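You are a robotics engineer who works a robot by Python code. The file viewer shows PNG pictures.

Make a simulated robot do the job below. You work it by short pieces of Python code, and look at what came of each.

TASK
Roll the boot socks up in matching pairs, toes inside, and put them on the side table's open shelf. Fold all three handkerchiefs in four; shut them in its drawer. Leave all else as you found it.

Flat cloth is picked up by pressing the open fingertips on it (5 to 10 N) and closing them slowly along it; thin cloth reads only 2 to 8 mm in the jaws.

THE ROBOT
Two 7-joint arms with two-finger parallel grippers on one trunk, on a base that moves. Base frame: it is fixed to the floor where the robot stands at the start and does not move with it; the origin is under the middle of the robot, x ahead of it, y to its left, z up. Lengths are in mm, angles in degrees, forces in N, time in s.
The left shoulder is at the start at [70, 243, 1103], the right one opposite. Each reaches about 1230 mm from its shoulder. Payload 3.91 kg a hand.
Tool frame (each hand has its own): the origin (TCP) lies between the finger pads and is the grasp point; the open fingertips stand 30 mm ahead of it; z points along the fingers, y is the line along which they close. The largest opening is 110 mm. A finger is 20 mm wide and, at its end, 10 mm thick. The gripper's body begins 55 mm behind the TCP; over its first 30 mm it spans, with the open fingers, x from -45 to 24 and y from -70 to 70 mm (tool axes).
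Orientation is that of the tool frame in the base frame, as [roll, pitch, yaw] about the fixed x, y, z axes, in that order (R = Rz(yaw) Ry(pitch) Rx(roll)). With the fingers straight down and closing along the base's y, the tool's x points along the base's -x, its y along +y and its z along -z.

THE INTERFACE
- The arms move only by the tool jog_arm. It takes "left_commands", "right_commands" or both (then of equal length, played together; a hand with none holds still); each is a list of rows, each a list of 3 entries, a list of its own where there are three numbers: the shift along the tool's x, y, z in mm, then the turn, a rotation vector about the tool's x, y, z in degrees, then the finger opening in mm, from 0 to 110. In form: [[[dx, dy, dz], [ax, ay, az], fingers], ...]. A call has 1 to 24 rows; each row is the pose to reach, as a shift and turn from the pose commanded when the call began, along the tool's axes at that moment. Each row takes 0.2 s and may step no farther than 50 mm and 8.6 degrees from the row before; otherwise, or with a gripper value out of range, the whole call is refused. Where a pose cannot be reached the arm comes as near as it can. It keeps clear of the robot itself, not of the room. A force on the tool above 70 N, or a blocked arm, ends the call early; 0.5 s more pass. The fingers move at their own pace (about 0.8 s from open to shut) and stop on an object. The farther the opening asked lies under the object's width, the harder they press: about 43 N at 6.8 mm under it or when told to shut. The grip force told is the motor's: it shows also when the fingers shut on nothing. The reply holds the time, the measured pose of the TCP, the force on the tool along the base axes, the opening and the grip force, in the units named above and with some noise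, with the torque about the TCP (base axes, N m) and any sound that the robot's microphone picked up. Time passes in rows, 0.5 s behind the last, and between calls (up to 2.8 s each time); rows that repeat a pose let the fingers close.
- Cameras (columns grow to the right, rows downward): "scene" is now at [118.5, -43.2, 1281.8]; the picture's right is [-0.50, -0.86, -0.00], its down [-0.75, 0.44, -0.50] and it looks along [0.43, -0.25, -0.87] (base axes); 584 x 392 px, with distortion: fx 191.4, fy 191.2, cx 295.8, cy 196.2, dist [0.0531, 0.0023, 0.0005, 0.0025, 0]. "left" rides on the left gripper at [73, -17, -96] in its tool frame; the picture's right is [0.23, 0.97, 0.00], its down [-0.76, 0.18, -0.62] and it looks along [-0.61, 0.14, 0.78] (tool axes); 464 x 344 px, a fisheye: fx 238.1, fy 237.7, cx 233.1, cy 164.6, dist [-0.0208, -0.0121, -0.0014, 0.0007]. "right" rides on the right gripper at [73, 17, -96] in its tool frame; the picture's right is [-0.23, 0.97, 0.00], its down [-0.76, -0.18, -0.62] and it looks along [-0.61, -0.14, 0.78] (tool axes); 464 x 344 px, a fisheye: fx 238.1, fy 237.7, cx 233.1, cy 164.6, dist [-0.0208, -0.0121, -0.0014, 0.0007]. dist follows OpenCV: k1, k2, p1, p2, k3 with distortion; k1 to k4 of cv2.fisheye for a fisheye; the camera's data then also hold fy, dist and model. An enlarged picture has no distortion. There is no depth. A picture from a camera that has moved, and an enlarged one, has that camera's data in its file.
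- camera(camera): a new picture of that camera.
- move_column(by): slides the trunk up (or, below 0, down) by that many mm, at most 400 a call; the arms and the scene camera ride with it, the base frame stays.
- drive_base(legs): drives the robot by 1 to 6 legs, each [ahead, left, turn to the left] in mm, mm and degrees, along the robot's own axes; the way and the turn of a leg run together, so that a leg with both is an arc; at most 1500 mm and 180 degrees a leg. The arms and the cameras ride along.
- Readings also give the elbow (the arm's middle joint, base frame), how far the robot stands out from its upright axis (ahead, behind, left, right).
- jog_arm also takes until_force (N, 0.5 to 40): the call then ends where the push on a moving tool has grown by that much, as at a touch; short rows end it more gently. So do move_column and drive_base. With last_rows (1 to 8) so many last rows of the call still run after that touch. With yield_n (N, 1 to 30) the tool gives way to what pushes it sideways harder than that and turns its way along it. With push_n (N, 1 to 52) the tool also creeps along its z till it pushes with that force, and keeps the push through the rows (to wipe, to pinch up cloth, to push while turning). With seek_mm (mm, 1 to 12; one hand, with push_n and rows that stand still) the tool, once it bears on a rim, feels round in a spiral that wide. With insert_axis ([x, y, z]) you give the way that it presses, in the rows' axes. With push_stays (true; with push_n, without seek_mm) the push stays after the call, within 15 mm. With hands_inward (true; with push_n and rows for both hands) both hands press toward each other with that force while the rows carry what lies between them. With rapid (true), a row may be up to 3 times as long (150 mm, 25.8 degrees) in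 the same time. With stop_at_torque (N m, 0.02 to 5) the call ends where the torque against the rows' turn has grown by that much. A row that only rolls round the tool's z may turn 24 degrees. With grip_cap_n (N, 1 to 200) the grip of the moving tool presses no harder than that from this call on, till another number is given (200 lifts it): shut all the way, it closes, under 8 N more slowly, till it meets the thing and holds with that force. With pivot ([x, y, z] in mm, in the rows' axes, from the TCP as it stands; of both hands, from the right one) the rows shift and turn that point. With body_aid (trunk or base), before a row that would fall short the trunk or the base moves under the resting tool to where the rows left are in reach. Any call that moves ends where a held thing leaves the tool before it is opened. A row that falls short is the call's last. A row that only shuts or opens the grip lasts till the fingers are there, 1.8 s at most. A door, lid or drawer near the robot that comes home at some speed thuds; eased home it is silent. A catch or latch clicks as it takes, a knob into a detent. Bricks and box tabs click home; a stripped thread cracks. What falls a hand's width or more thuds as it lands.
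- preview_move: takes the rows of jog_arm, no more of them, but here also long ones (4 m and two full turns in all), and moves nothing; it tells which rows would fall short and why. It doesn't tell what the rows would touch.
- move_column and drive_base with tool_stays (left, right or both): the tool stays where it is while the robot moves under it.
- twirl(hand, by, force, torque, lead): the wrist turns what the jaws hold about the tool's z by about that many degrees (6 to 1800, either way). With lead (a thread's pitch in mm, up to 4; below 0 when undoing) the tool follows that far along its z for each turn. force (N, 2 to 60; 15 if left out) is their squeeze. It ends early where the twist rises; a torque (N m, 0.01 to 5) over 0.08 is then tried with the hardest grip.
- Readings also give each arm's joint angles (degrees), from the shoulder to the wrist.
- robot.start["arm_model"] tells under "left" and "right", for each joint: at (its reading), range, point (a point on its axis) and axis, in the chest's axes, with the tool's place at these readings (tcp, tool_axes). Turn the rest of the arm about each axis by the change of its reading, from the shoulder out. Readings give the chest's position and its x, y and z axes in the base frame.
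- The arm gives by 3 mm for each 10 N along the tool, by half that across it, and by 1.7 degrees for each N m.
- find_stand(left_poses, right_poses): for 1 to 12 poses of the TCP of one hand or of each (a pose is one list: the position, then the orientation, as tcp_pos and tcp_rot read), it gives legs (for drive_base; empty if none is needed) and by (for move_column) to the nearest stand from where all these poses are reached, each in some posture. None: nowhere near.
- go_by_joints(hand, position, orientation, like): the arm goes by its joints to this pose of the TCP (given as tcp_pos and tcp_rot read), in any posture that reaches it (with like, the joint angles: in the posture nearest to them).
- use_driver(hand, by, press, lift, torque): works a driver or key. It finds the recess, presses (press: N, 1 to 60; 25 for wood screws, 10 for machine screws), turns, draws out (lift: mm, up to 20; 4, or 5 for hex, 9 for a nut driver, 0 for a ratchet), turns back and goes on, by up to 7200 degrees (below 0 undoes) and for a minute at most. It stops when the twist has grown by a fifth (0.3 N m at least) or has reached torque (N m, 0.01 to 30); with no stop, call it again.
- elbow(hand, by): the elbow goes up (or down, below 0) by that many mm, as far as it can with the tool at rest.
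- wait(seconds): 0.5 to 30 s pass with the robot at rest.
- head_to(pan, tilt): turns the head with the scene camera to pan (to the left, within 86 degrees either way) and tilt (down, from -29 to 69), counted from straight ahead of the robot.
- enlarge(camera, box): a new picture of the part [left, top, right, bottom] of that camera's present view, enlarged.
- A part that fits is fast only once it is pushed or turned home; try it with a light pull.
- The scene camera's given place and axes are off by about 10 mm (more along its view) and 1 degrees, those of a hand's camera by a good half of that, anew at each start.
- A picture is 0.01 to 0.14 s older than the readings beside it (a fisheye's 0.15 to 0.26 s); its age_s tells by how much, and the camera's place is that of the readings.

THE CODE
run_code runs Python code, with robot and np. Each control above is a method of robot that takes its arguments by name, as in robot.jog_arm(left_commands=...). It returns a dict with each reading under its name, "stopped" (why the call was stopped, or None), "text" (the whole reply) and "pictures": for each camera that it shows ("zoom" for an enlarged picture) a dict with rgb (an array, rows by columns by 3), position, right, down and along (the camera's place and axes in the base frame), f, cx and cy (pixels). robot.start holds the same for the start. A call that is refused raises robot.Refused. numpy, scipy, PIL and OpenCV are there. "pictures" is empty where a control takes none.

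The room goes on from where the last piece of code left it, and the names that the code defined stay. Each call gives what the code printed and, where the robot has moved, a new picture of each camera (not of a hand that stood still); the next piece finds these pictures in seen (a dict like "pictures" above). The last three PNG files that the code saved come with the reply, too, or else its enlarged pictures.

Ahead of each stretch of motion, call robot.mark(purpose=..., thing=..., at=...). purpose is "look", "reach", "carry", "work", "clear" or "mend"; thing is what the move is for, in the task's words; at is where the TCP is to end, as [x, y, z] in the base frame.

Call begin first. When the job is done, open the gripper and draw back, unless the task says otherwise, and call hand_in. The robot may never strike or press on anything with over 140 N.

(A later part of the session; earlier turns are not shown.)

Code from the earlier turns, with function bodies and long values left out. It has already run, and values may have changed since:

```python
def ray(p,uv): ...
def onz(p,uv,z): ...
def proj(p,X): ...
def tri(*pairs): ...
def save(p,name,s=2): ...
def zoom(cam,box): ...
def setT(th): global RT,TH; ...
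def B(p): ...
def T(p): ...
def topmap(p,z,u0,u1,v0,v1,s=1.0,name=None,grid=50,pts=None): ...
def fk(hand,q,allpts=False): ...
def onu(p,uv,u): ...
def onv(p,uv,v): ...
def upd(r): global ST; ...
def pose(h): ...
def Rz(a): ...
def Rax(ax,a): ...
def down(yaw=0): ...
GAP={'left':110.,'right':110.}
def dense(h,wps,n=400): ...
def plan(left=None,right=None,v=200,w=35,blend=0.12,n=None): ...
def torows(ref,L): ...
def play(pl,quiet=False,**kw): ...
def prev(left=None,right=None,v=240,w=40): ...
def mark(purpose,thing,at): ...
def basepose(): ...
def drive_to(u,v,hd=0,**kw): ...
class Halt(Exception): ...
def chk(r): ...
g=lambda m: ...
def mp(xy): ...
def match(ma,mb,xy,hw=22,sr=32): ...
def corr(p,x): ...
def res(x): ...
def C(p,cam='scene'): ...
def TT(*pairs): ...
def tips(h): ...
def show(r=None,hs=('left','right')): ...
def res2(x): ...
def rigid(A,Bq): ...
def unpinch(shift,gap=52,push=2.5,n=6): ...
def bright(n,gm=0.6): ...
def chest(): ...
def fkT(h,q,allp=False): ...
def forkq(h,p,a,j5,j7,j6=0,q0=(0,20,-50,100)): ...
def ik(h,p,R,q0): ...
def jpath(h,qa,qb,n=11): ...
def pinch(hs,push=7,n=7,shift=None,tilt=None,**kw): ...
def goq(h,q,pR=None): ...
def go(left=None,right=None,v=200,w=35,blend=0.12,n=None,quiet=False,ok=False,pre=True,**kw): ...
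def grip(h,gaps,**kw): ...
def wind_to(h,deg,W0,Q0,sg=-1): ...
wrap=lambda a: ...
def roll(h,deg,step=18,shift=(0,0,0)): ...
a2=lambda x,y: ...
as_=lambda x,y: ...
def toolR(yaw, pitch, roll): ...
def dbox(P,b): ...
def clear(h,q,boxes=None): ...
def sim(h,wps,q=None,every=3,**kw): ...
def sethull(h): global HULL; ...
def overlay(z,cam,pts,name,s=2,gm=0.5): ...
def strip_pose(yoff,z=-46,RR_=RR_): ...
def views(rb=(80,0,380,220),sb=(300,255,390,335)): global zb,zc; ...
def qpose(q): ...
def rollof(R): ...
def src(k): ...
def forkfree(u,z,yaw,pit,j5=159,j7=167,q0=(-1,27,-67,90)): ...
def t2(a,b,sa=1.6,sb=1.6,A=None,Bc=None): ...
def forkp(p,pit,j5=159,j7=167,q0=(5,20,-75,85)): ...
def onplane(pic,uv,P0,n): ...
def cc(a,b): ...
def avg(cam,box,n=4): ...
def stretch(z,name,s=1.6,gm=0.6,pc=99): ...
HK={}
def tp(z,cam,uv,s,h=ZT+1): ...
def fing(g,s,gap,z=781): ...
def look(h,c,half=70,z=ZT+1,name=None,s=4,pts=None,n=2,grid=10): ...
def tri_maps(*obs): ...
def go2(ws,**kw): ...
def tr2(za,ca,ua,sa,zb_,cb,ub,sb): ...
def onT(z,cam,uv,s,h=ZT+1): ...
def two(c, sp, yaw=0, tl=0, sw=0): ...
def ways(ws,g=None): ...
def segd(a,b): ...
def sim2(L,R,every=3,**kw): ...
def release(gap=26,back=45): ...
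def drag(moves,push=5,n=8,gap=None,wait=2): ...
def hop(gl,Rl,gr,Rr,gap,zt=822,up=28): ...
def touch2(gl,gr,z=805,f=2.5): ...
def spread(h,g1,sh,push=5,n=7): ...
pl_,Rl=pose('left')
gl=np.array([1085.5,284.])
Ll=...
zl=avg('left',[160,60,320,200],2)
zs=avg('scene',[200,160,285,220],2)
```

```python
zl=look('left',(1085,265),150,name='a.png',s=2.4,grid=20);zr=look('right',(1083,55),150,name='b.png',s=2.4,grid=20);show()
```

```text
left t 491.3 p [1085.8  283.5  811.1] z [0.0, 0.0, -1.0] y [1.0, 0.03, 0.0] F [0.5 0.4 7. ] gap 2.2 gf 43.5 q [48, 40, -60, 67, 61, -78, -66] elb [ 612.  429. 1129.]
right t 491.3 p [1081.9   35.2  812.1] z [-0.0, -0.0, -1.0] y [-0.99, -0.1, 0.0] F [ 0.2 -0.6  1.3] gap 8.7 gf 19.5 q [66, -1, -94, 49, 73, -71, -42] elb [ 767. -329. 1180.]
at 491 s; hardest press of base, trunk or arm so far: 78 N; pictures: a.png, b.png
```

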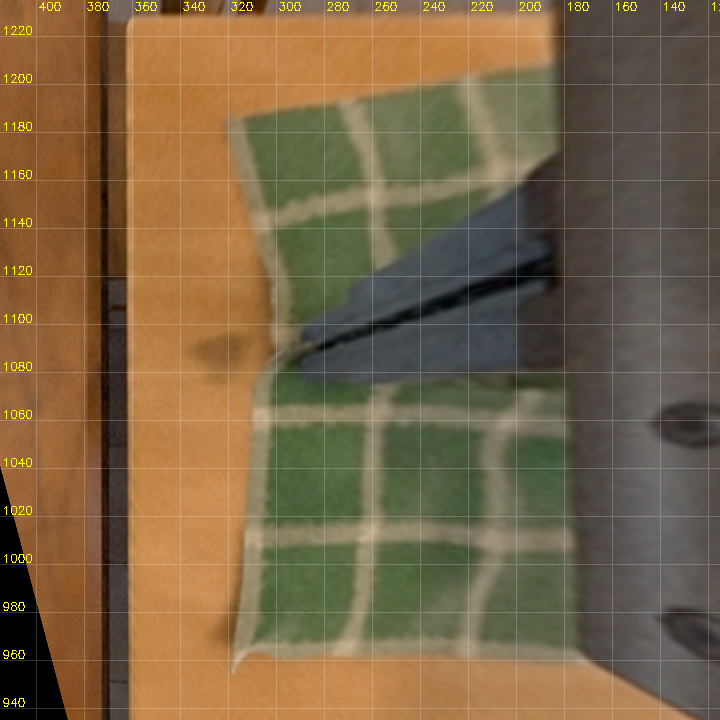

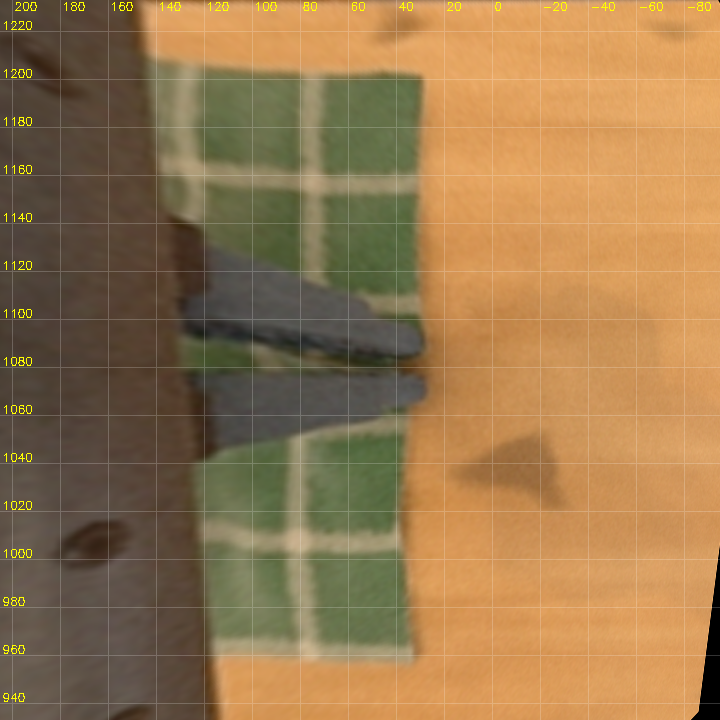

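```python
mark('mend','green handkerchief',[1045,284,811])
r=unpinch({'left':-31},gap=64,push=5,n=7)
pl_,Rl=pose('left');gl=pl_[:2]+[-13,6]
Ll=[(pl_+[0,0,8],Rl,64),(np.r_[pl_[:2]*.5+gl*.5,822],Rl,64),(np.r_[gl,821],Rl,64),(np.r_[gl,817],Rl,64)]
chk(play({'left':Ll},quiet=True))
zl=look('left',gl+[0,-10],130,name='a.png',s=2.8,grid=20,pts=fing(gl,np.array([1,0.03]),64))
```

```text
left t 493.3 p [1055.5  282.4  811.2] z [-0.0, -0.0, -1.0] y [1.0, 0.03, -0.0] F [1.1 0.1 4.6] gap 64.1 gf 0.2 q [46, 43, -60, 73, 61, -78, -64] elb [ 588.  449. 1128.]
at 494 s; hardest press of base, trunk or arm so far: 78 N; pictures: scene, left, a.png
```

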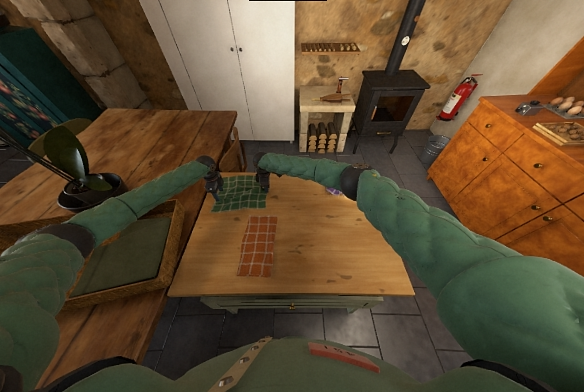

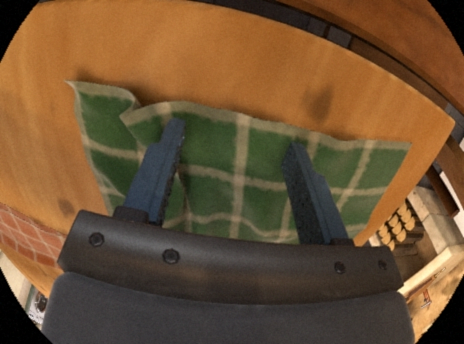

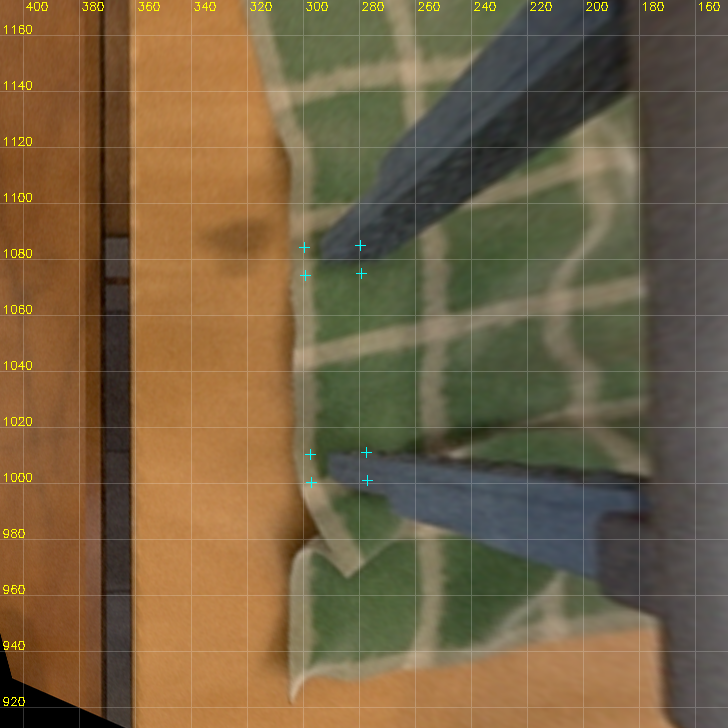

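```python
gl=gl+[2.5,0]
mark('reach','green handkerchief',np.r_[gl,811])
r=go([(np.r_[gl,814],),(np.r_[gl,806],)],v=20,until_force=3,ok=True)
r=pinch(('left',),push=7,n=10)
zl=look('left',gl+[0,-20],150,name='a.png',s=2.4,grid=20)
```

```text
STOPPED: stopped in row 4 (left hand): the force on the tool changed by as much as was asked; the commanded pose now lies on the row's line, as far along as the tool got
left t 495.8 p [1044.5  288.7  811.3] z [0.0, -0.0, -1.0] y [1.0, 0.03, 0.0] F [-0.7  0.4  1.3] gap 64.4 gf 0.1 q [45, 44, -60, 74, 61, -78, -63] elb [ 579.  459. 1128.]
left t 505.0 p [1045.1  288.3  811.1] z [-0.0, 0.0, -1.0] y [1.0, 0.04, 0.0] F [0.3 0.6 6.6] gap 2.1 gf 43.0 q [45, 44, -60, 74, 61, -78, -63] elb [ 579.  458. 1128.]
at 505 s; hardest press of base, trunk or arm so far: 78 N; pictures: scene, left, a.png
```

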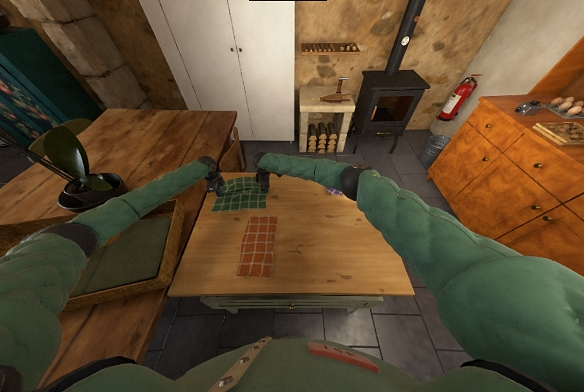

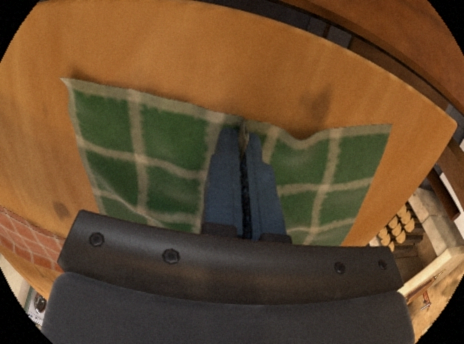

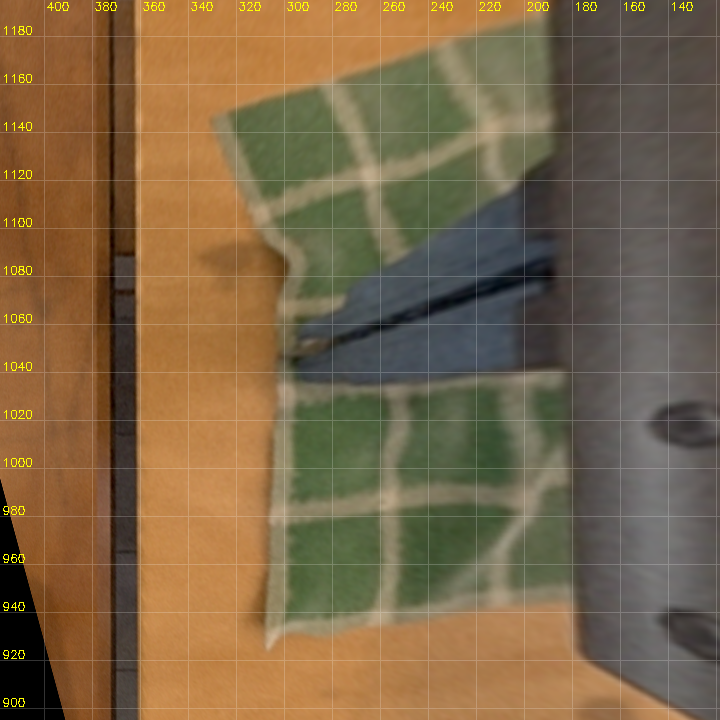

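```python
pl_,_=pose('left');pr_,_=pose('right');c0=(pl_+pr_)/2;d=pl_-pr_;sp0=np.linalg.norm(d);y0=np.degrees(np.arctan2(-d[0],d[1]));print(c0,sp0,y0)
lift=[(c0+[-5,0,50],sp0+4,y0),(c0+[-40,-20,150],sp0+10,y0)]
for nm,yaw,sg,v1 in(('cw,+v',-90,1,-100),('ccw,-v',90,-1,-245),('cw,-v',-90,-1,-245)):
    tl=sg*np.sign(yaw)
    ws=lift+[((880,-60,965),268,yaw*0.4),((762,v1-sg*190,965),268,yaw),((762,v1-sg*138,912),268,yaw,14*tl),((762,v1-sg*68,860),268,yaw,26*tl),((762,v1,817),268,yaw,30*tl)]
    print(nm);sim2(*ways(ws),every=10)
```

```text
[1063.1  161.7  811.8] 255.70864279488092 8.090928957008382
cw,+v
0 [1044, 289, 821] [46, 44, -60, 75, 61, -79, -62] (48, 'hand', 'basket') e0 | [1080, 35, 822] [66, -1, -94, 50, 74, -72, -42] (96, 'hand', 'top') e0 arms 152
10 [969, 101, 964] [51, 43, -63, 100, 62, -93, -66] (215, 'upper', 'basket') e0 | [857, -127, 964] [68, 30, -92, 108, 68, -84, 16] (239, 'hand', 'top') e0 arms 150
20 [901, -259, 962] [59, 15, -78, 94, 60, -94, -100] (228, 'upper', 'basket') e0 | [642, -277, 962] [54, 51, -89, 138, 54, -89, 82] (236, 'hand', 'top') e0 arms 147
28 [896, -100, 817] [42, 35, -71, 96, 69, -59, -129] (50, 'hand', 'top') e0 | [628, -100, 817] [49, 17, -100, 110, 50, -115, 100] (50, 'hand', 'top') e0 arms 112
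ccw,-v
0 [1044, 289, 821] [46, 44, -60, 75, 61, -79, -62] (48, 'hand', 'basket') e0 | [1080, 35, 822] [66, -1, -94, 50, 74, -72, -42] (97, 'hand', 'top') e0 arms 152
10 [849, 101, 964] [40, 48, -56, 116, 58, -97, -5] (183, 'upper', 'basket') e0 | [978, -127, 964] [74, 26, -95, 92, 75, -78, -50] (239, 'hand', 'top') e0 arms 158
20 [633, -66, 951] [26, 33, -62, 134, 40, -115, 76] (52, 'upper', 'basket') e0 | [898, -72, 951] [75, 24, -100, 100, 74, -73, -99] (221, 'hand', 'top') e0 arms 155
27 [628, -245, 817] [50, 8, -101, 103, 53, -115, 102] (50, 'hand', 'top') e0 | [896, -245, 817] [60, 44, -96, 97, 84, -42, -132] (50, 'hand', 'top') e0 arms 128
cw,-v
0 [1044, 289, 821] [46, 44, -60, 75, 61, -79, -62] (48, 'hand', 'basket') e0 | [1080, 35, 822] [66, -1, -94, 50, 74, -72, -42] (96, 'hand', 'top') e0 arms 152
10 [969, 100, 964] [51, 43, -63, 100, 62, -93, -67] (215, 'upper', 'basket') e0 | [856, -127, 964] [68, 30, -92, 109, 68, -84, 16] (239, 'hand', 'top') e0 arms 150
20 [898, -66, 951] [57, 32, -77, 105, 60, -95, -110] (214, 'upper', 'basket') e0 | [632, -72, 951] [51, 27, -88, 128, 52, -94, 97] (221, 'hand', 'top') e0 arms 139
27 [896, -245, 817] [57, 4, -92, 75, 50, -107, -106] (50, 'hand', 'top') e0 | [628, -245, 817] [38, 55, -89, 125, 50, -45, 72] (50, 'hand', 'top') e0 arms 149
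at 505 s; hardest press of base, trunk or arm so far: 78 N; pictures: none, as the robot has not moved
```

```python
mark('work','green handkerchief',[896,-60,965])
ws=lift+[((885,-10,968),266,-36),((762,-58,965),266,-90)]
r=go2(ws,v=170,w=38)
zs=avg('scene',[240,175,320,285],2);stretch(zs,'c.png',1.7,0.7)
zl=avg('left',[170,20,310,160],2);stretch(zl,'a.png',1.3);zr=avg('right',[170,20,310,160],2);stretch(zr,'b.png',1.3)
```

```text
left t 509.9 p [895.  -58.4 961.7] z [-0.0, 0.0, -1.0] y [0.0, -1.0, -0.0] F [-0.5  0.2 -0.3] gap 2.1 gf 42.8 q [56, 35, -75, 107, 62, -93, -113] elb [ 661.  388. 1152.]
right t 509.9 p [629.3 -59.1 964.8] z [0.0, 0.0, -1.0] y [0.0, 1.0, 0.0] F [ 0.2 -0.6  0.5] gap 8.5 gf 18.6 q [54, 23, -89, 127, 54, -99, 102] elb [ 692. -552. 1101.]
at 511 s; hardest press of base, trunk or arm so far: 78 N; pictures: scene, right, left, c.png, a.png, b.png
```

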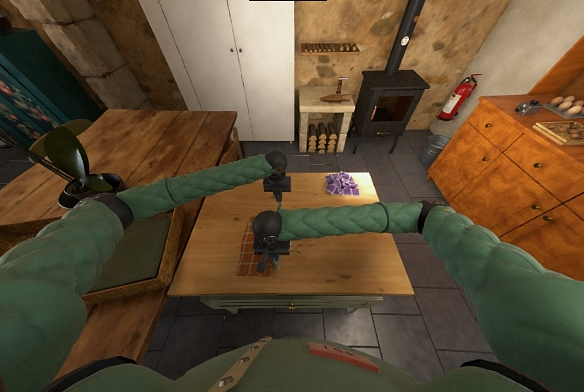

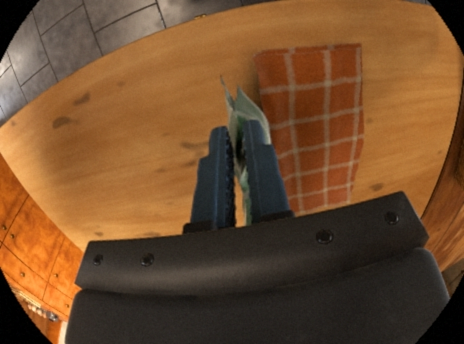

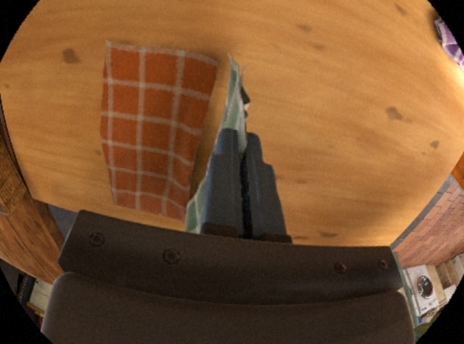

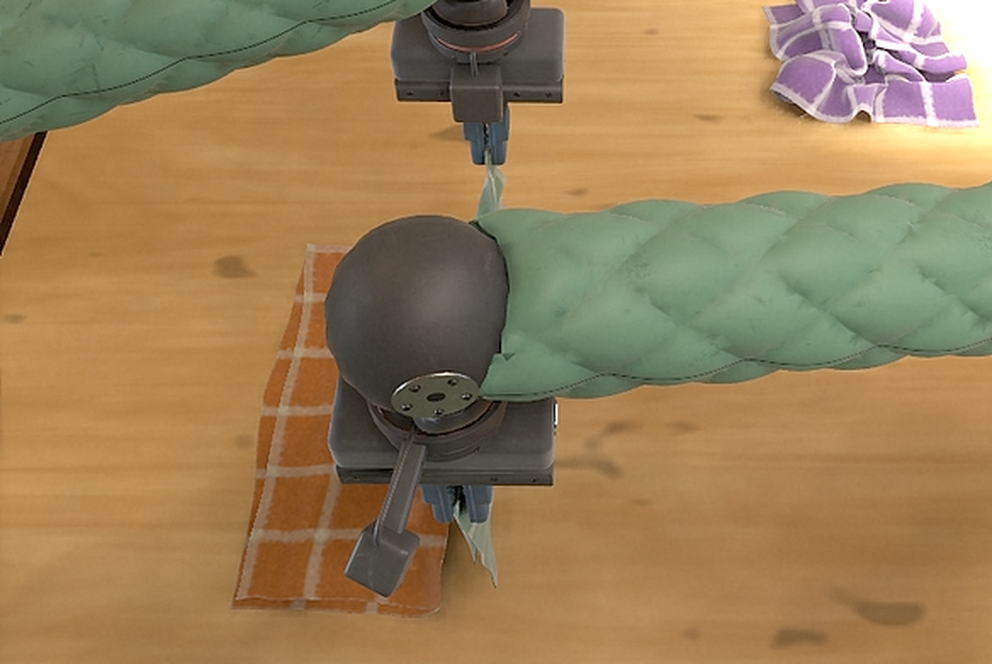

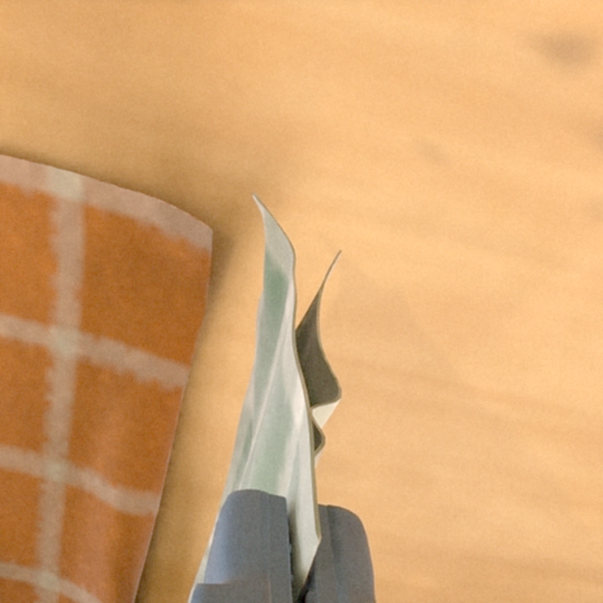

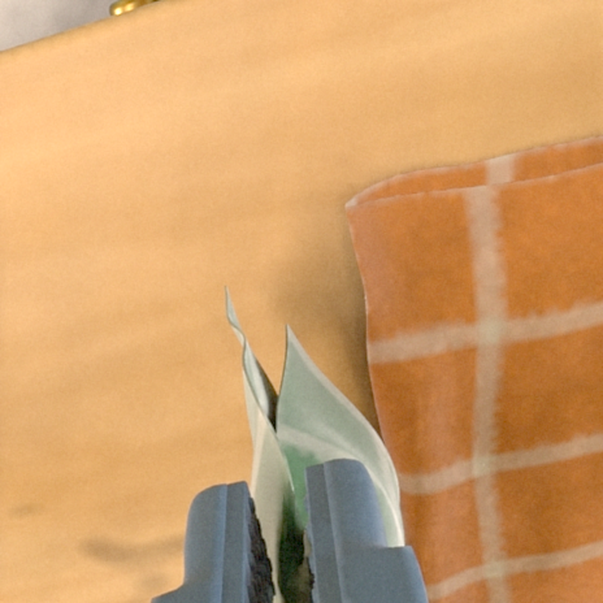

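```python
mark('work','green handkerchief',[898,-240,817])
ws=[((762,-66,945),271,-90,3),((762,-104,912),272,-90,12),((762,-174,860),272,-90,23),((762,-228,824),272,-90,27),((762,-240,817),272,-90,27)]
r=go2(ws,v=120)
zl=look('left',(860,-160),110,name='a.png',s=3,grid=20);zr=look('right',(660,-160),110,name='b.png',s=3,grid=20)
```

```text
left t 514.2 p [ 897.6 -239.9  816. ] z [0.0, 0.45, -0.89] y [0.0, -0.89, -0.45] F [-0.2  0.5 -0.1] gap 2.1 gf 43.2 q [56, 7, -90, 78, 50, -105, -106] elb [ 723.  136. 1103.]
right t 514.2 p [ 626.2 -240.   817. ] z [-0.0, 0.45, -0.89] y [-0.0, 0.89, 0.45] F [ 0.  -0.9  0.7] gap 2.1 gf 42.4 q [40, 53, -90, 126, 47, -50, 76] elb [ 504. -789. 1133.]
at 514 s; hardest press of base, trunk or arm so far: 78 N; pictures: scene, right, left, a.png, b.png
```

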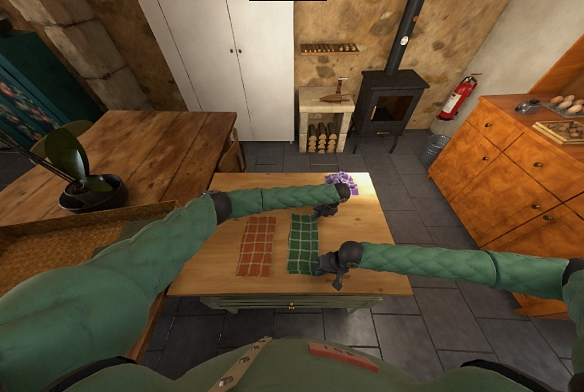

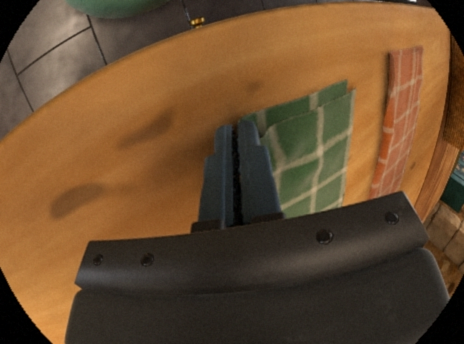

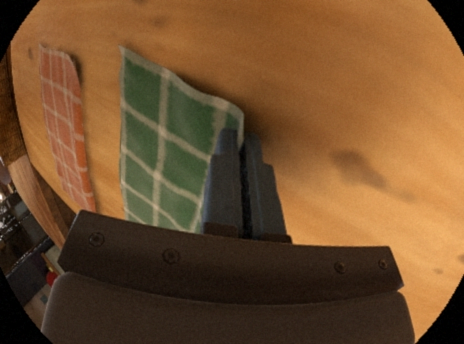

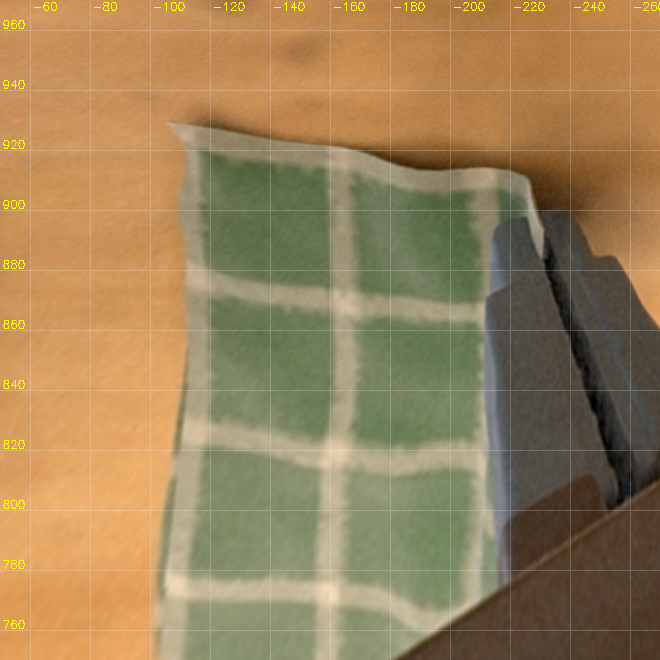

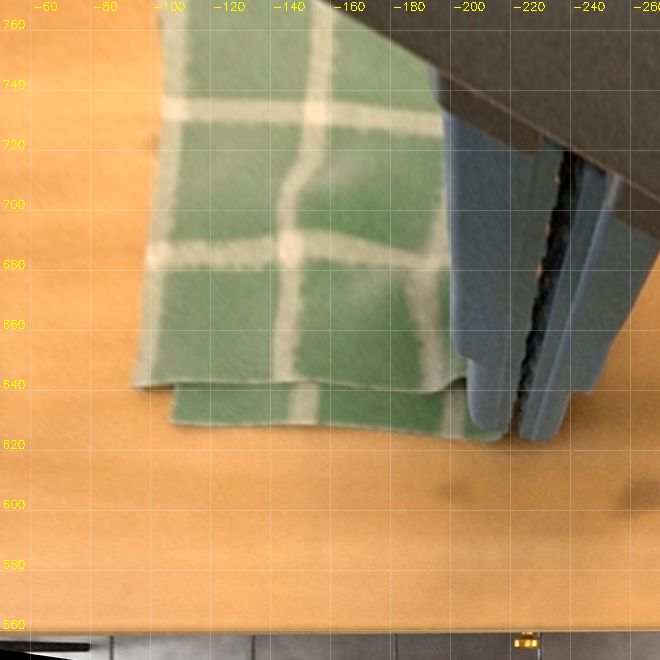

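```python
mark('clear','green handkerchief',[898,-260,860])
r=release()
mark('reach','purple handkerchief',[1075,-325,812])
L=[(np.array([920,-270,900.]),Rax([1,0,0],10)@down(-160),15),(np.array([985,-290,900.]),down(-115),0),(np.array([1040,-305,880.]),down(-90),0)]
Rr=[(np.array([680,-330,900.]),Rax([1,0,0],10)@down(15),15),(np.array([880,-480,905.]),down(60),0),(np.array([1045,-490,880.]),down(90),0)]
sim2(L,Rr,every=5)
r=go(L,Rr,v=200)
zo=look('scene',(770,-170),180,name='c.png',s=2.2,grid=50)
zl=avg('left',[190,50,370,200],2);stretch(zl,'a.png',1.6);zr=avg('right',[110,40,330,220],2);stretch(zr,'b.png',1.6)
```

```text
left t 516.1 p [ 897.5 -255.7  858.9] z [-0.0, 0.45, -0.89] y [-0.0, -0.89, -0.45] F [-0.1  0.9  0.3] gap 26.0 gf 0.2 q [63, 6, -95, 80, 58, -104, -102] elb [ 754.  129. 1153.]
right t 516.1 p [ 625.8 -255.8  859.5] z [-0.0, 0.46, -0.89] y [0.0, 0.89, 0.46] F [-0.  -0.8  0.8] gap 26.0 gf 0.2 q [42, 56, -89, 130, 50, -52, 76] elb [ 499. -809. 1158.]
0 [899, -257, 862] [62, 6, -95, 80, 58, -104, -102] (100, 'hand', 'top') e0 | [629, -260, 862] [42, 57, -89, 130, 51, -53, 74] (101, 'hand', 'top') e0 arms 155
5 [931, -273, 900] [59, 10, -83, 83, 57, -95, -81] (163, 'hand', 'top') e0 | [714, -356, 901] [55, 60, -91, 127, 60, -68, 48] (164, 'hand', 'top') e0 arms 128
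10 [980, -288, 899] [56, 8, -75, 77, 55, -92, -55] (173, 'hand', 'top') e0 | [864, -464, 904] [64, 59, -93, 109, 69, -70, -2] (177, 'hand', 'top') e0 arms 107
15 [1037, -304, 881] [55, 2, -70, 64, 51, -89, -35] (156, 'hand', 'top') e0 | [1036, -489, 881] [68, 47, -93, 83, 77, -69, -50] (156, 'hand', 'top') e0 arms 81
16 [1040, -305, 880] [55, 2, -70, 63, 51, -89, -35] (155, 'hand', 'top') e0 | [1045, -490, 880] [68, 47, -93, 81, 77, -69, -52] (155, 'hand', 'top') e0 arms 81
left t 519.9 p [1040.3 -304.7  880.1] z [-0.01, 0.01, -1.0] y [1.0, 0.0, -0.01] F [-0.4  0.5 -0.3] gap 0.0 gf 31.1 q [55, 2, -70, 65, 51, -90, -34] elb [ 727.   95. 1105.]
right t 519.9 p [1044.6 -489.5  881.9] z [0.0, -0.0, -1.0] y [-1.0, 0.0, -0.0] F [-0.2 -0.9  0.4] gap 0.0 gf 31.8 q [70, 47, -94, 83, 77, -69, -51] elb [ 648. -749. 1264.]
at 520 s; hardest press of base, trunk or arm so far: 78 N; pictures: scene, right, left, c.png, a.png, b.png
```

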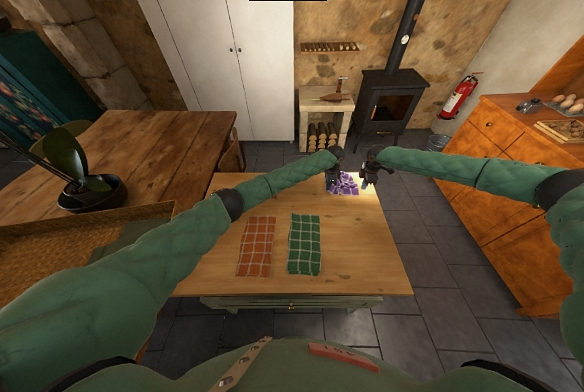

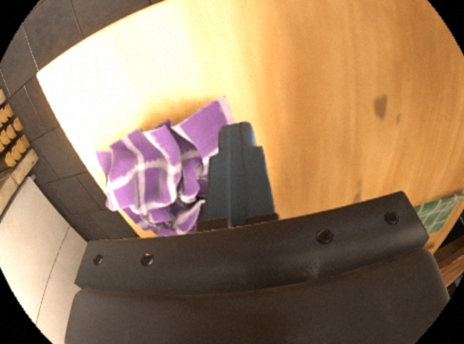

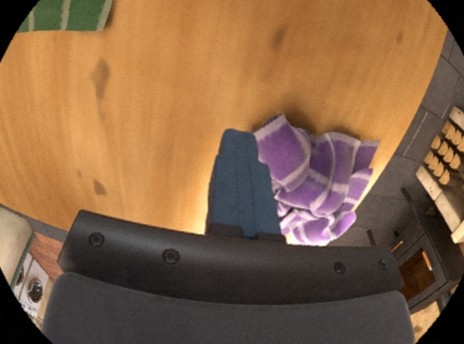

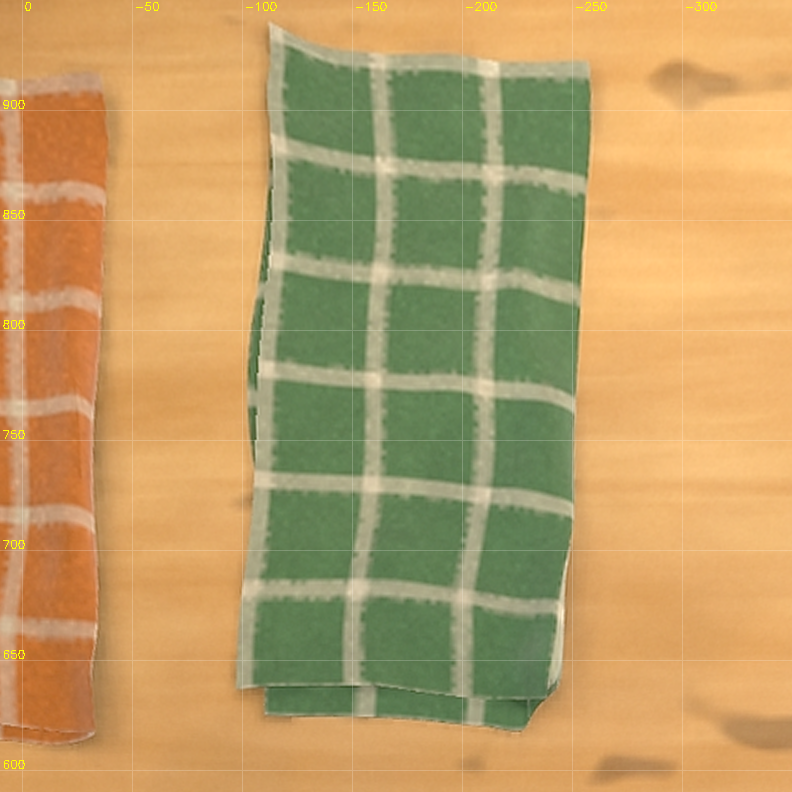

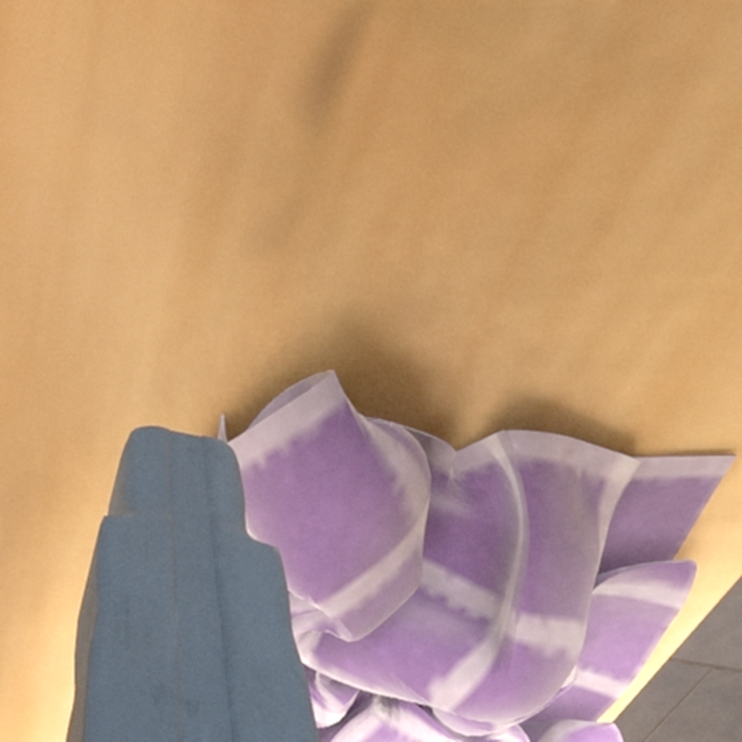

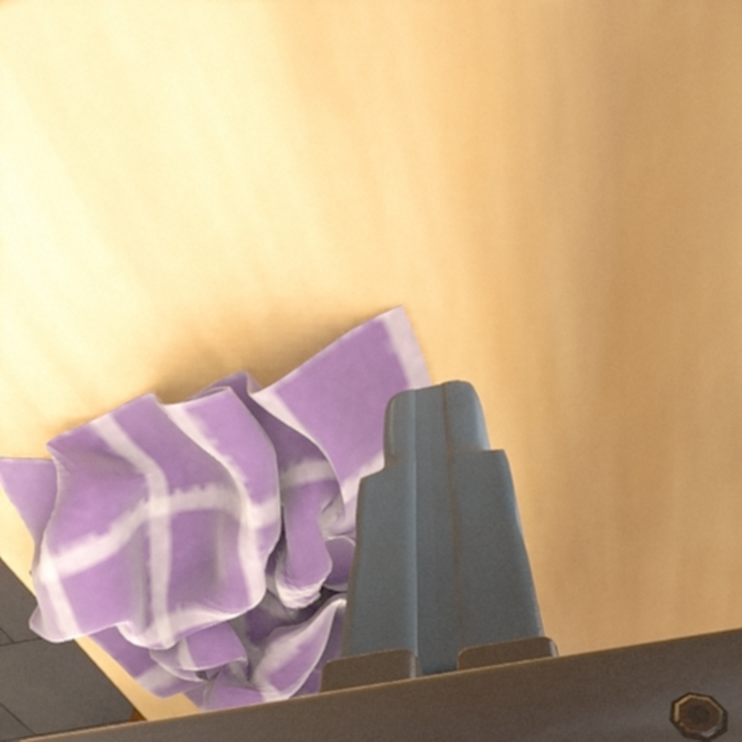

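```python
print('fold tip',tr2(HK['purple'],'scene',(141,459),1.7,zl,'left',(330,370),1.6))
print('corner',tr2(HK['purple'],'scene',(243,556),1.7,zl,'left',(223,414),1.6))
print('s1',tr2(HK['purple'],'scene',(357,378),1.7,zl,'left',(420,555),1.6))
print('R',tr2(HK['purple'],'scene',(854,578),1.7,zr,'right',(401,306),1.6),onT(zr,'right',(401,306),1.6))
zs=avg('scene',[318,172,362,202],2);stretch(zs,'c.png',1.7,0.9)
```

```text
fold tip (array([1078.3, -299.5,  802.3]), array([1.8, 1.8]))
corner (array([1061.8, -327.5,  781.4]), array([1.1, 1.1]))
s1 (array([1140. , -368.2,  773. ]), array([0.7, 0.7]))
R (array([1051.9, -489.9,  783.6]), array([1.6, 1.6])) [1053.4 -487.6  781. ]
at 520 s; hardest press of base, trunk or arm so far: 78 N; pictures: c.png
```

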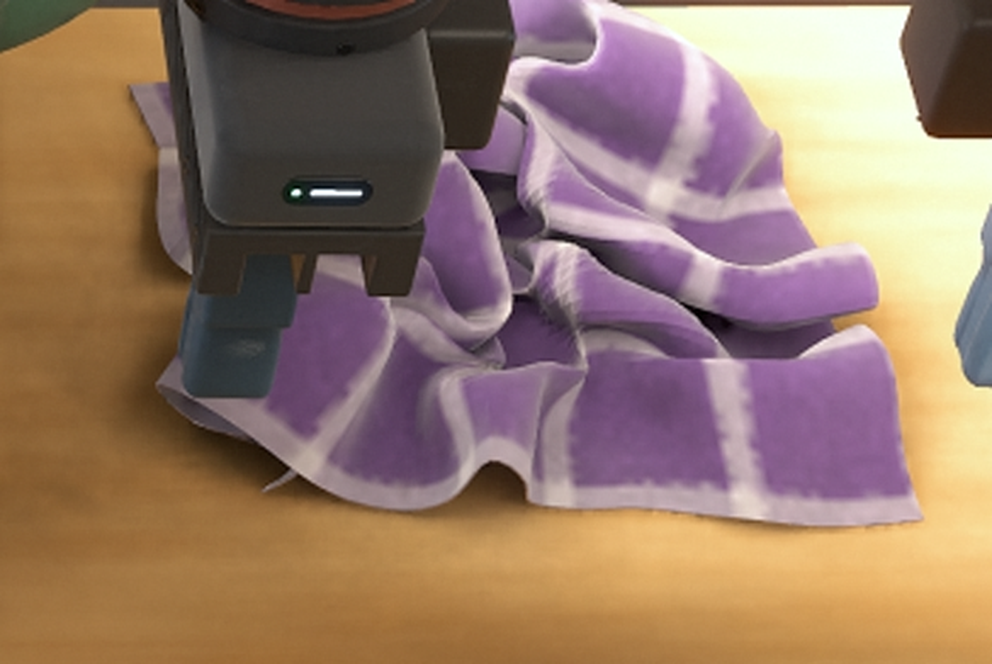

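```python
gl=np.array([1084,-318.]);gr=np.array([1066,-475.])
mark('reach','purple handkerchief',np.r_[gl,813])
r=go([(np.r_[gl,850],),(np.r_[gl,823],)],[(np.r_[gr,850],),(np.r_[gr,822],)],v=90,quiet=True)
r=touch2(gl,gr)
mark('work','purple handkerchief',[972,-288,812])
r=drag({'left':((-112,32),0),'right':((-102,-38),0)},push=5,n=10,wait=3)
pl_,Rl=pose('left');pr_,Rr=pose('right')
mark('reach','purple handkerchief',[1085,-290,812])
r=go([(pl_+[0,0,25],),(pl_+[0,6,62],None,30)],[(pr_+[0,0,25],),(pr_+[0,-6,62],None,30)],v=130,quiet=True)
zs=look('scene',(1075,-400),190,name='c.png',s=2.2,grid=50)
zl=look('left',(1070,-330),140,name='a.png',s=2.6,grid=20);zr=look('right',(1070,-470),140,name='b.png',s=2.6,grid=20)
```

```text
STOPPED: stopped in row 5 (left hand): the force on the tool changed by as much as was asked; the commanded pose now lies on the row's line, as far along as the tool got
left t 523.9 p [1084.3 -318.6  814.6] z [-0.01, 0.01, -1.0] y [1.0, 0.0, -0.01] F [-0.4  0.4  0.8] gap 0.0 gf 30.8 q [56, -5, -70, 47, 50, -82, -42] elb [ 724.   30. 1111.]
right t 523.9 p [1066.7 -475.5  813. ] z [0.0, -0.0, -1.0] y [-1.0, 0.0, -0.0] F [ 0.2 -0.9  0.6] gap 0.0 gf 32.1 q [66, 42, -95, 74, 77, -65, -53] elb [ 669. -709. 1228.]
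left t 526.9 p [ 972.4 -287.7  814.1] z [0.0, -0.0, -1.0] y [1.0, 0.0, 0.0] F [ 1.  -2.7  5.2] gap 0.0 gf 31.2 q [48, 6, -71, 73, 46, -88, -31] elb [ 686.  131. 1052.]
right t 526.9 p [ 964.8 -512.9  811.6] z [0.01, 0.0, -1.0] y [-1.0, 0.0, -0.01] F [1.4 1.2 3.6] gap 0.0 gf 32.1 q [63, 52, -95, 89, 72, -64, -48] elb [ 600. -782. 1238.]
at 528 s; hardest press of base, trunk or arm so far: 78 N; pictures: scene, right, left, c.png, a.png, b.png
```

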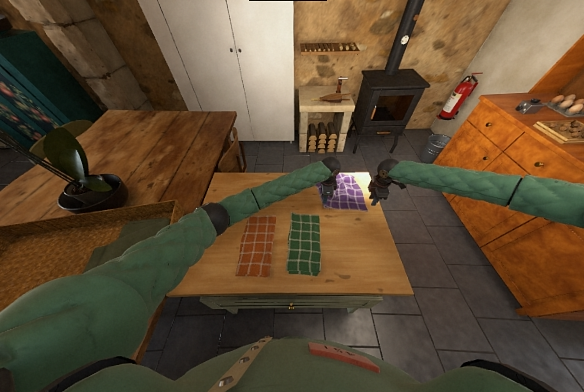

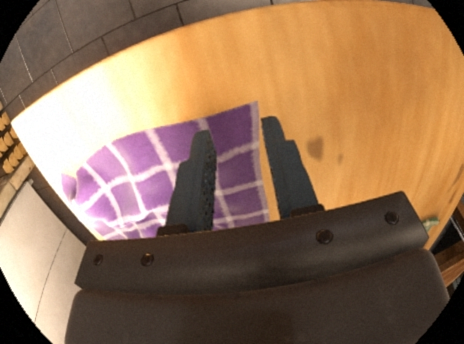

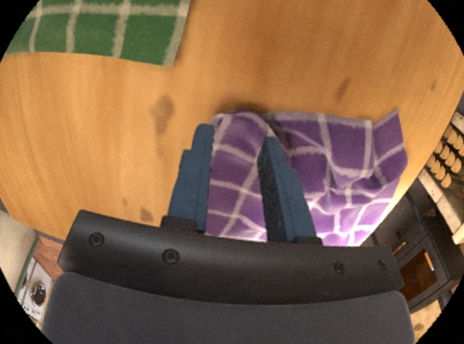

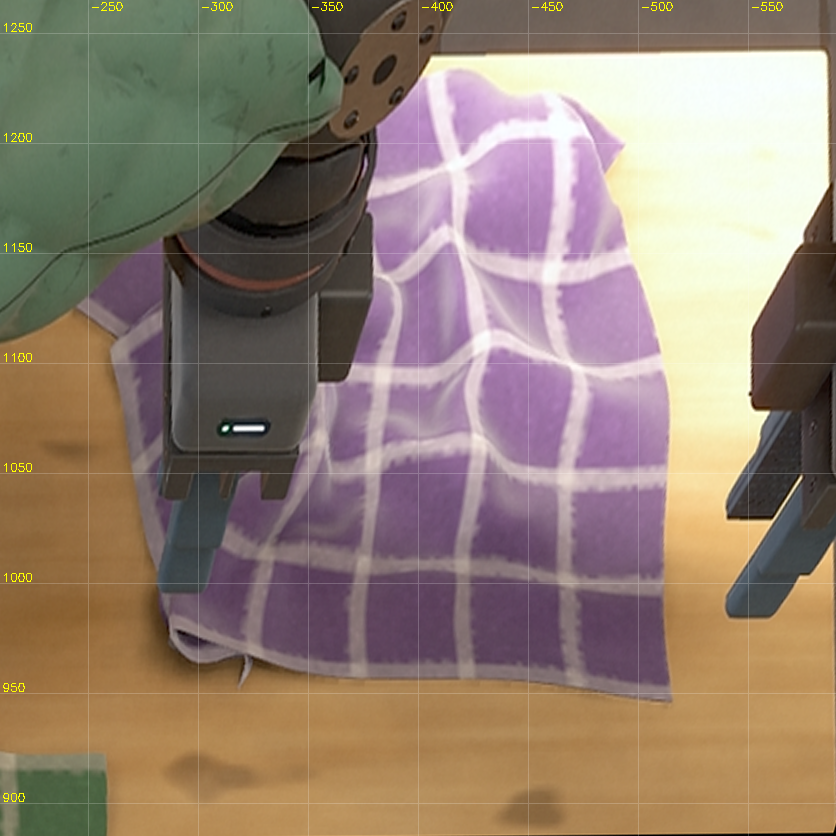

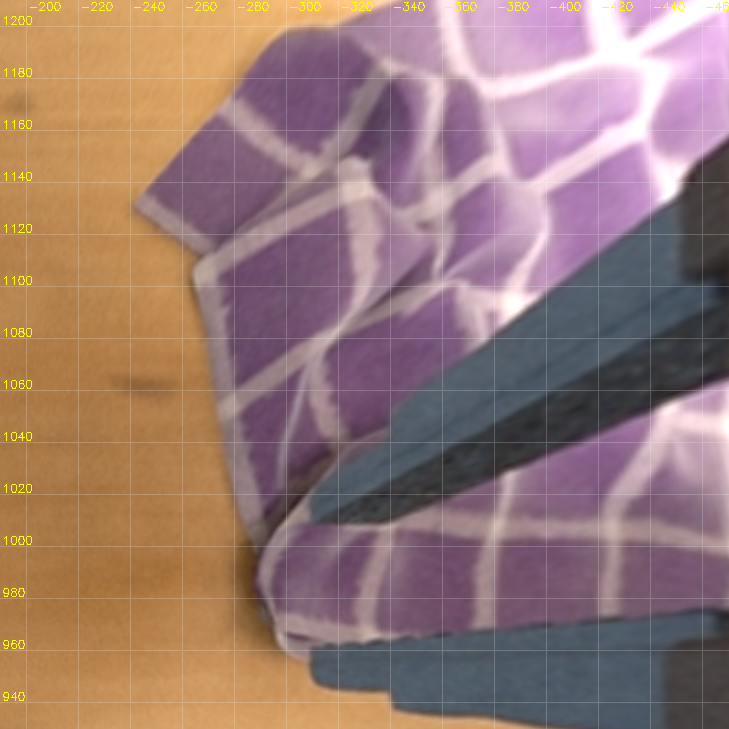

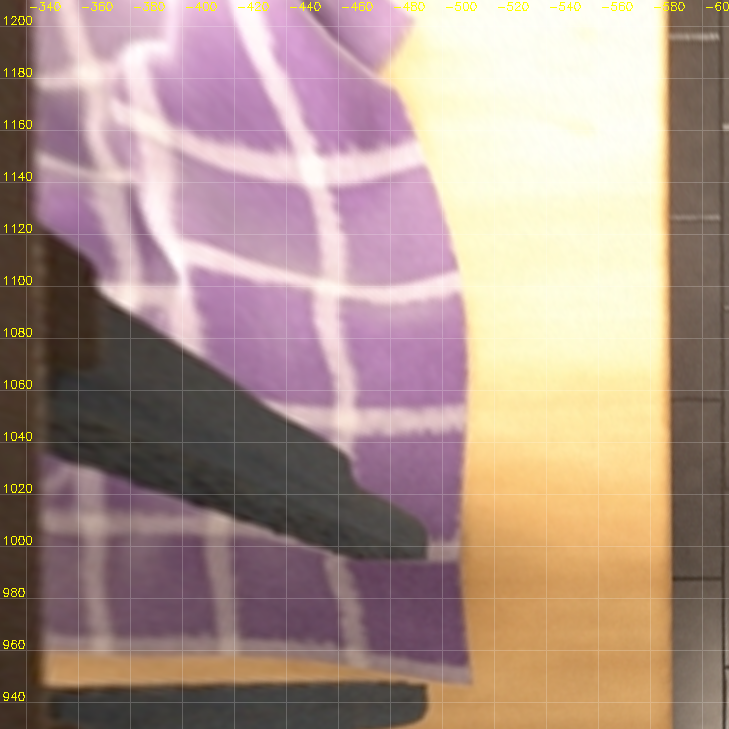

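```python
z=avg('left',[255,95,415,245],3);stretch(z,'a.png',2.0,0.8,pc=92)
z=avg('scene',[318,168,372,215],3);stretch(z,'c.png',1.7,1.0,pc=90)
z=avg('right',[50,120,215,245],3);stretch(z,'b.png',1.7,1.4,pc=99)
```

```text
at 528 s; hardest press of base, trunk or arm so far: 78 N; pictures: a.png, c.png, b.png
```

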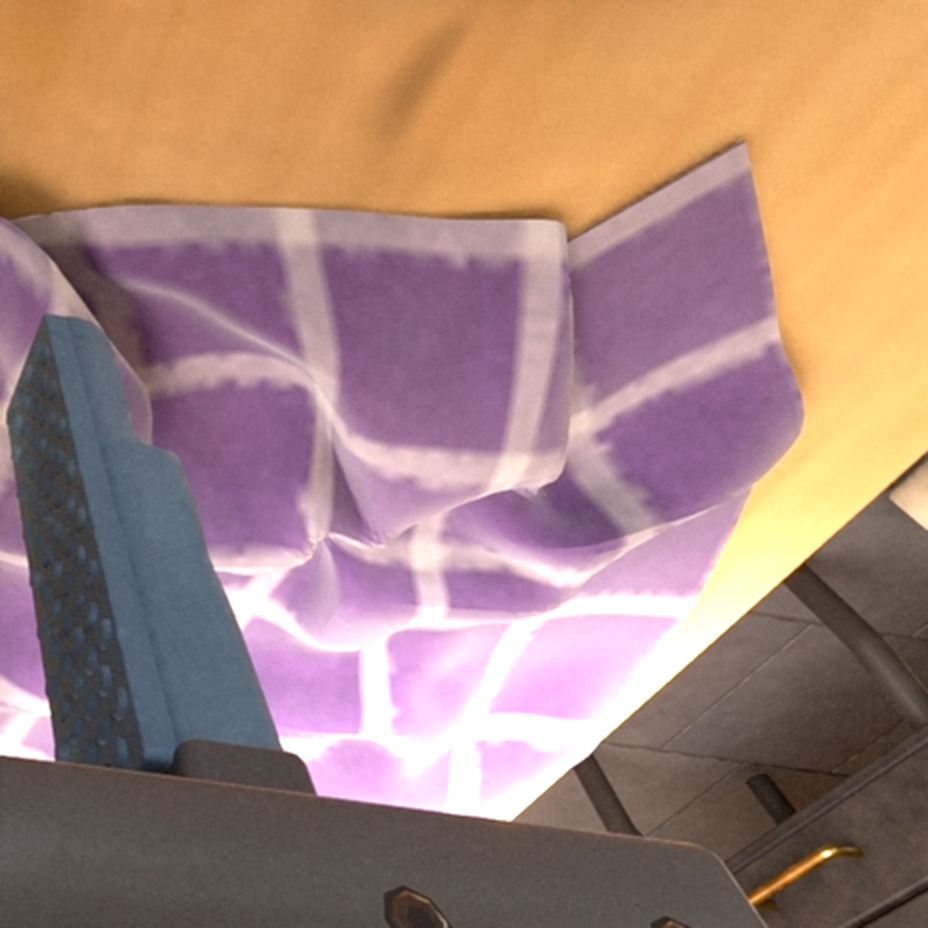

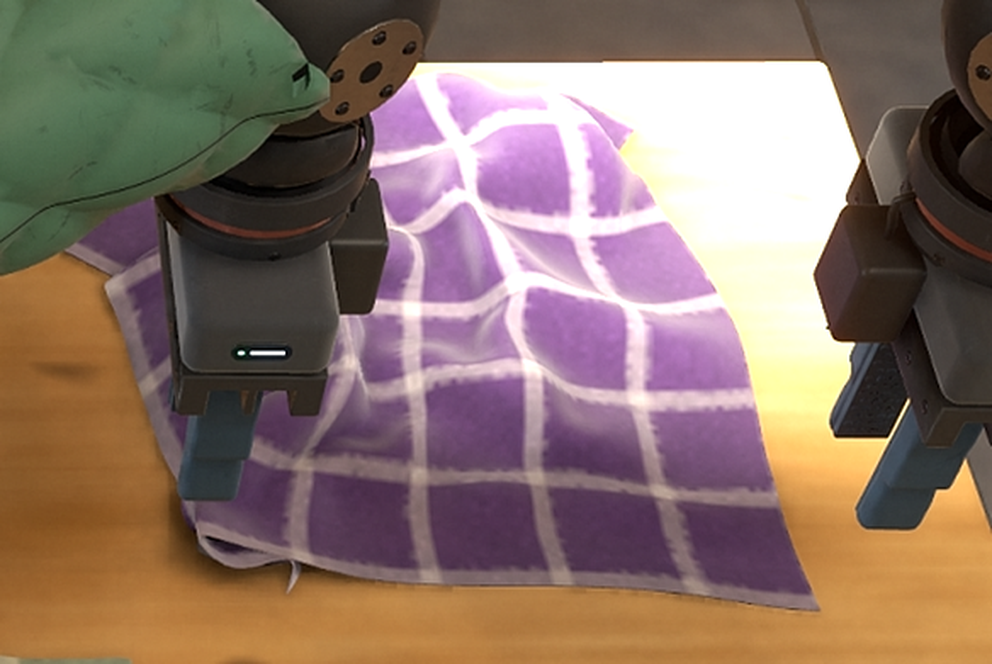

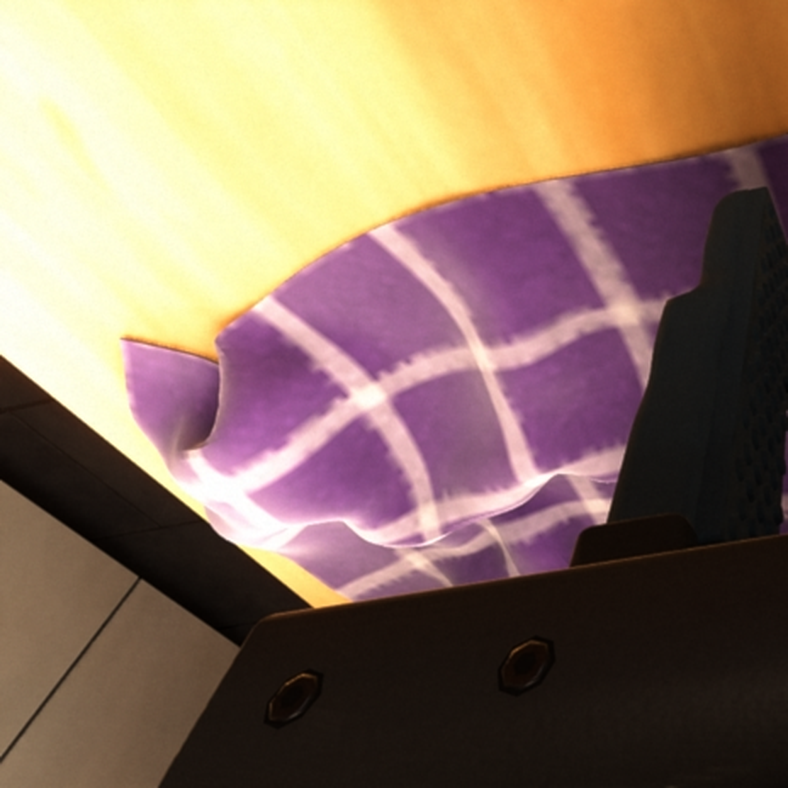

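```python
gl=np.array([1056,-286.]);gr=np.array([1097,-496.])
mark('work','purple handkerchief',[1078,-236,812])
r=go([(np.r_[gl-[15,0],868],down(-80),0),(np.r_[gl,850],down(-78),0),(np.r_[gl,822],down(-78),0)],[(np.r_[gr-[25,5],868],down(98),62),(np.r_[gr,850],down(100),62),(np.r_[gr,822],down(100),62)],v=140,quiet=True)
r=touch2(gl,gr)
r=drag({'left':((22,52),-8),'right':((0,0),0)},push=5,n=7,wait=2)
zl=look('left',(1075,-270),140,name='a.png',s=2.6,grid=20);zr=look('right',(1095,-480),70,name='b.png',s=4,grid=20)
zs=look('scene',(1075,-380),190,name='c.png',s=2.2,grid=50)
```

```text
STOPPED: stopped in row 6 (right hand): the force on the tool changed by as much as was asked; the commanded pose now lies on the row's line, as far along as the tool got
left t 532.2 p [1056.7 -286.7  811.6] z [-0.0, -0.0, -1.0] y [0.98, 0.21, -0.0] F [-0.2  0.4  0.5] gap 0.0 gf 32.9 q [51, 1, -66, 57, 46, -85, -28] elb [ 706.   79. 1078.]
right t 532.2 p [1097.6 -495.3  811.6] z [-0.0, -0.0, -1.0] y [-0.98, -0.17, 0.01] F [-0.4 -0.9  2.2] gap 62.4 gf 0.0 q [66, 40, -92, 67, 78, -66, -69] elb [ 679. -694. 1220.]
left t 534.5 p [1078.4 -234.9  811.4] z [-0.01, -0.0, -1.0] y [1.0, 0.07, -0.01] F [-1.2 -0.4  4.4] gap 0.0 gf 33.2 q [52, 4, -66, 57, 48, -84, -39] elb [ 711.  112. 1083.]
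right t 534.5 p [1097.  -495.3  811.5] z [-0.0, -0.01, -1.0] y [-0.99, -0.17, 0.0] F [ 0.8 -1.4  4. ] gap 62.4 gf 0.8 q [65, 40, -92, 67, 78, -66, -69] elb [ 679. -694. 1220.]
at 535 s; hardest press of base, trunk or arm so far: 78 N; pictures: scene, right, left, a.png, b.png, c.png
```

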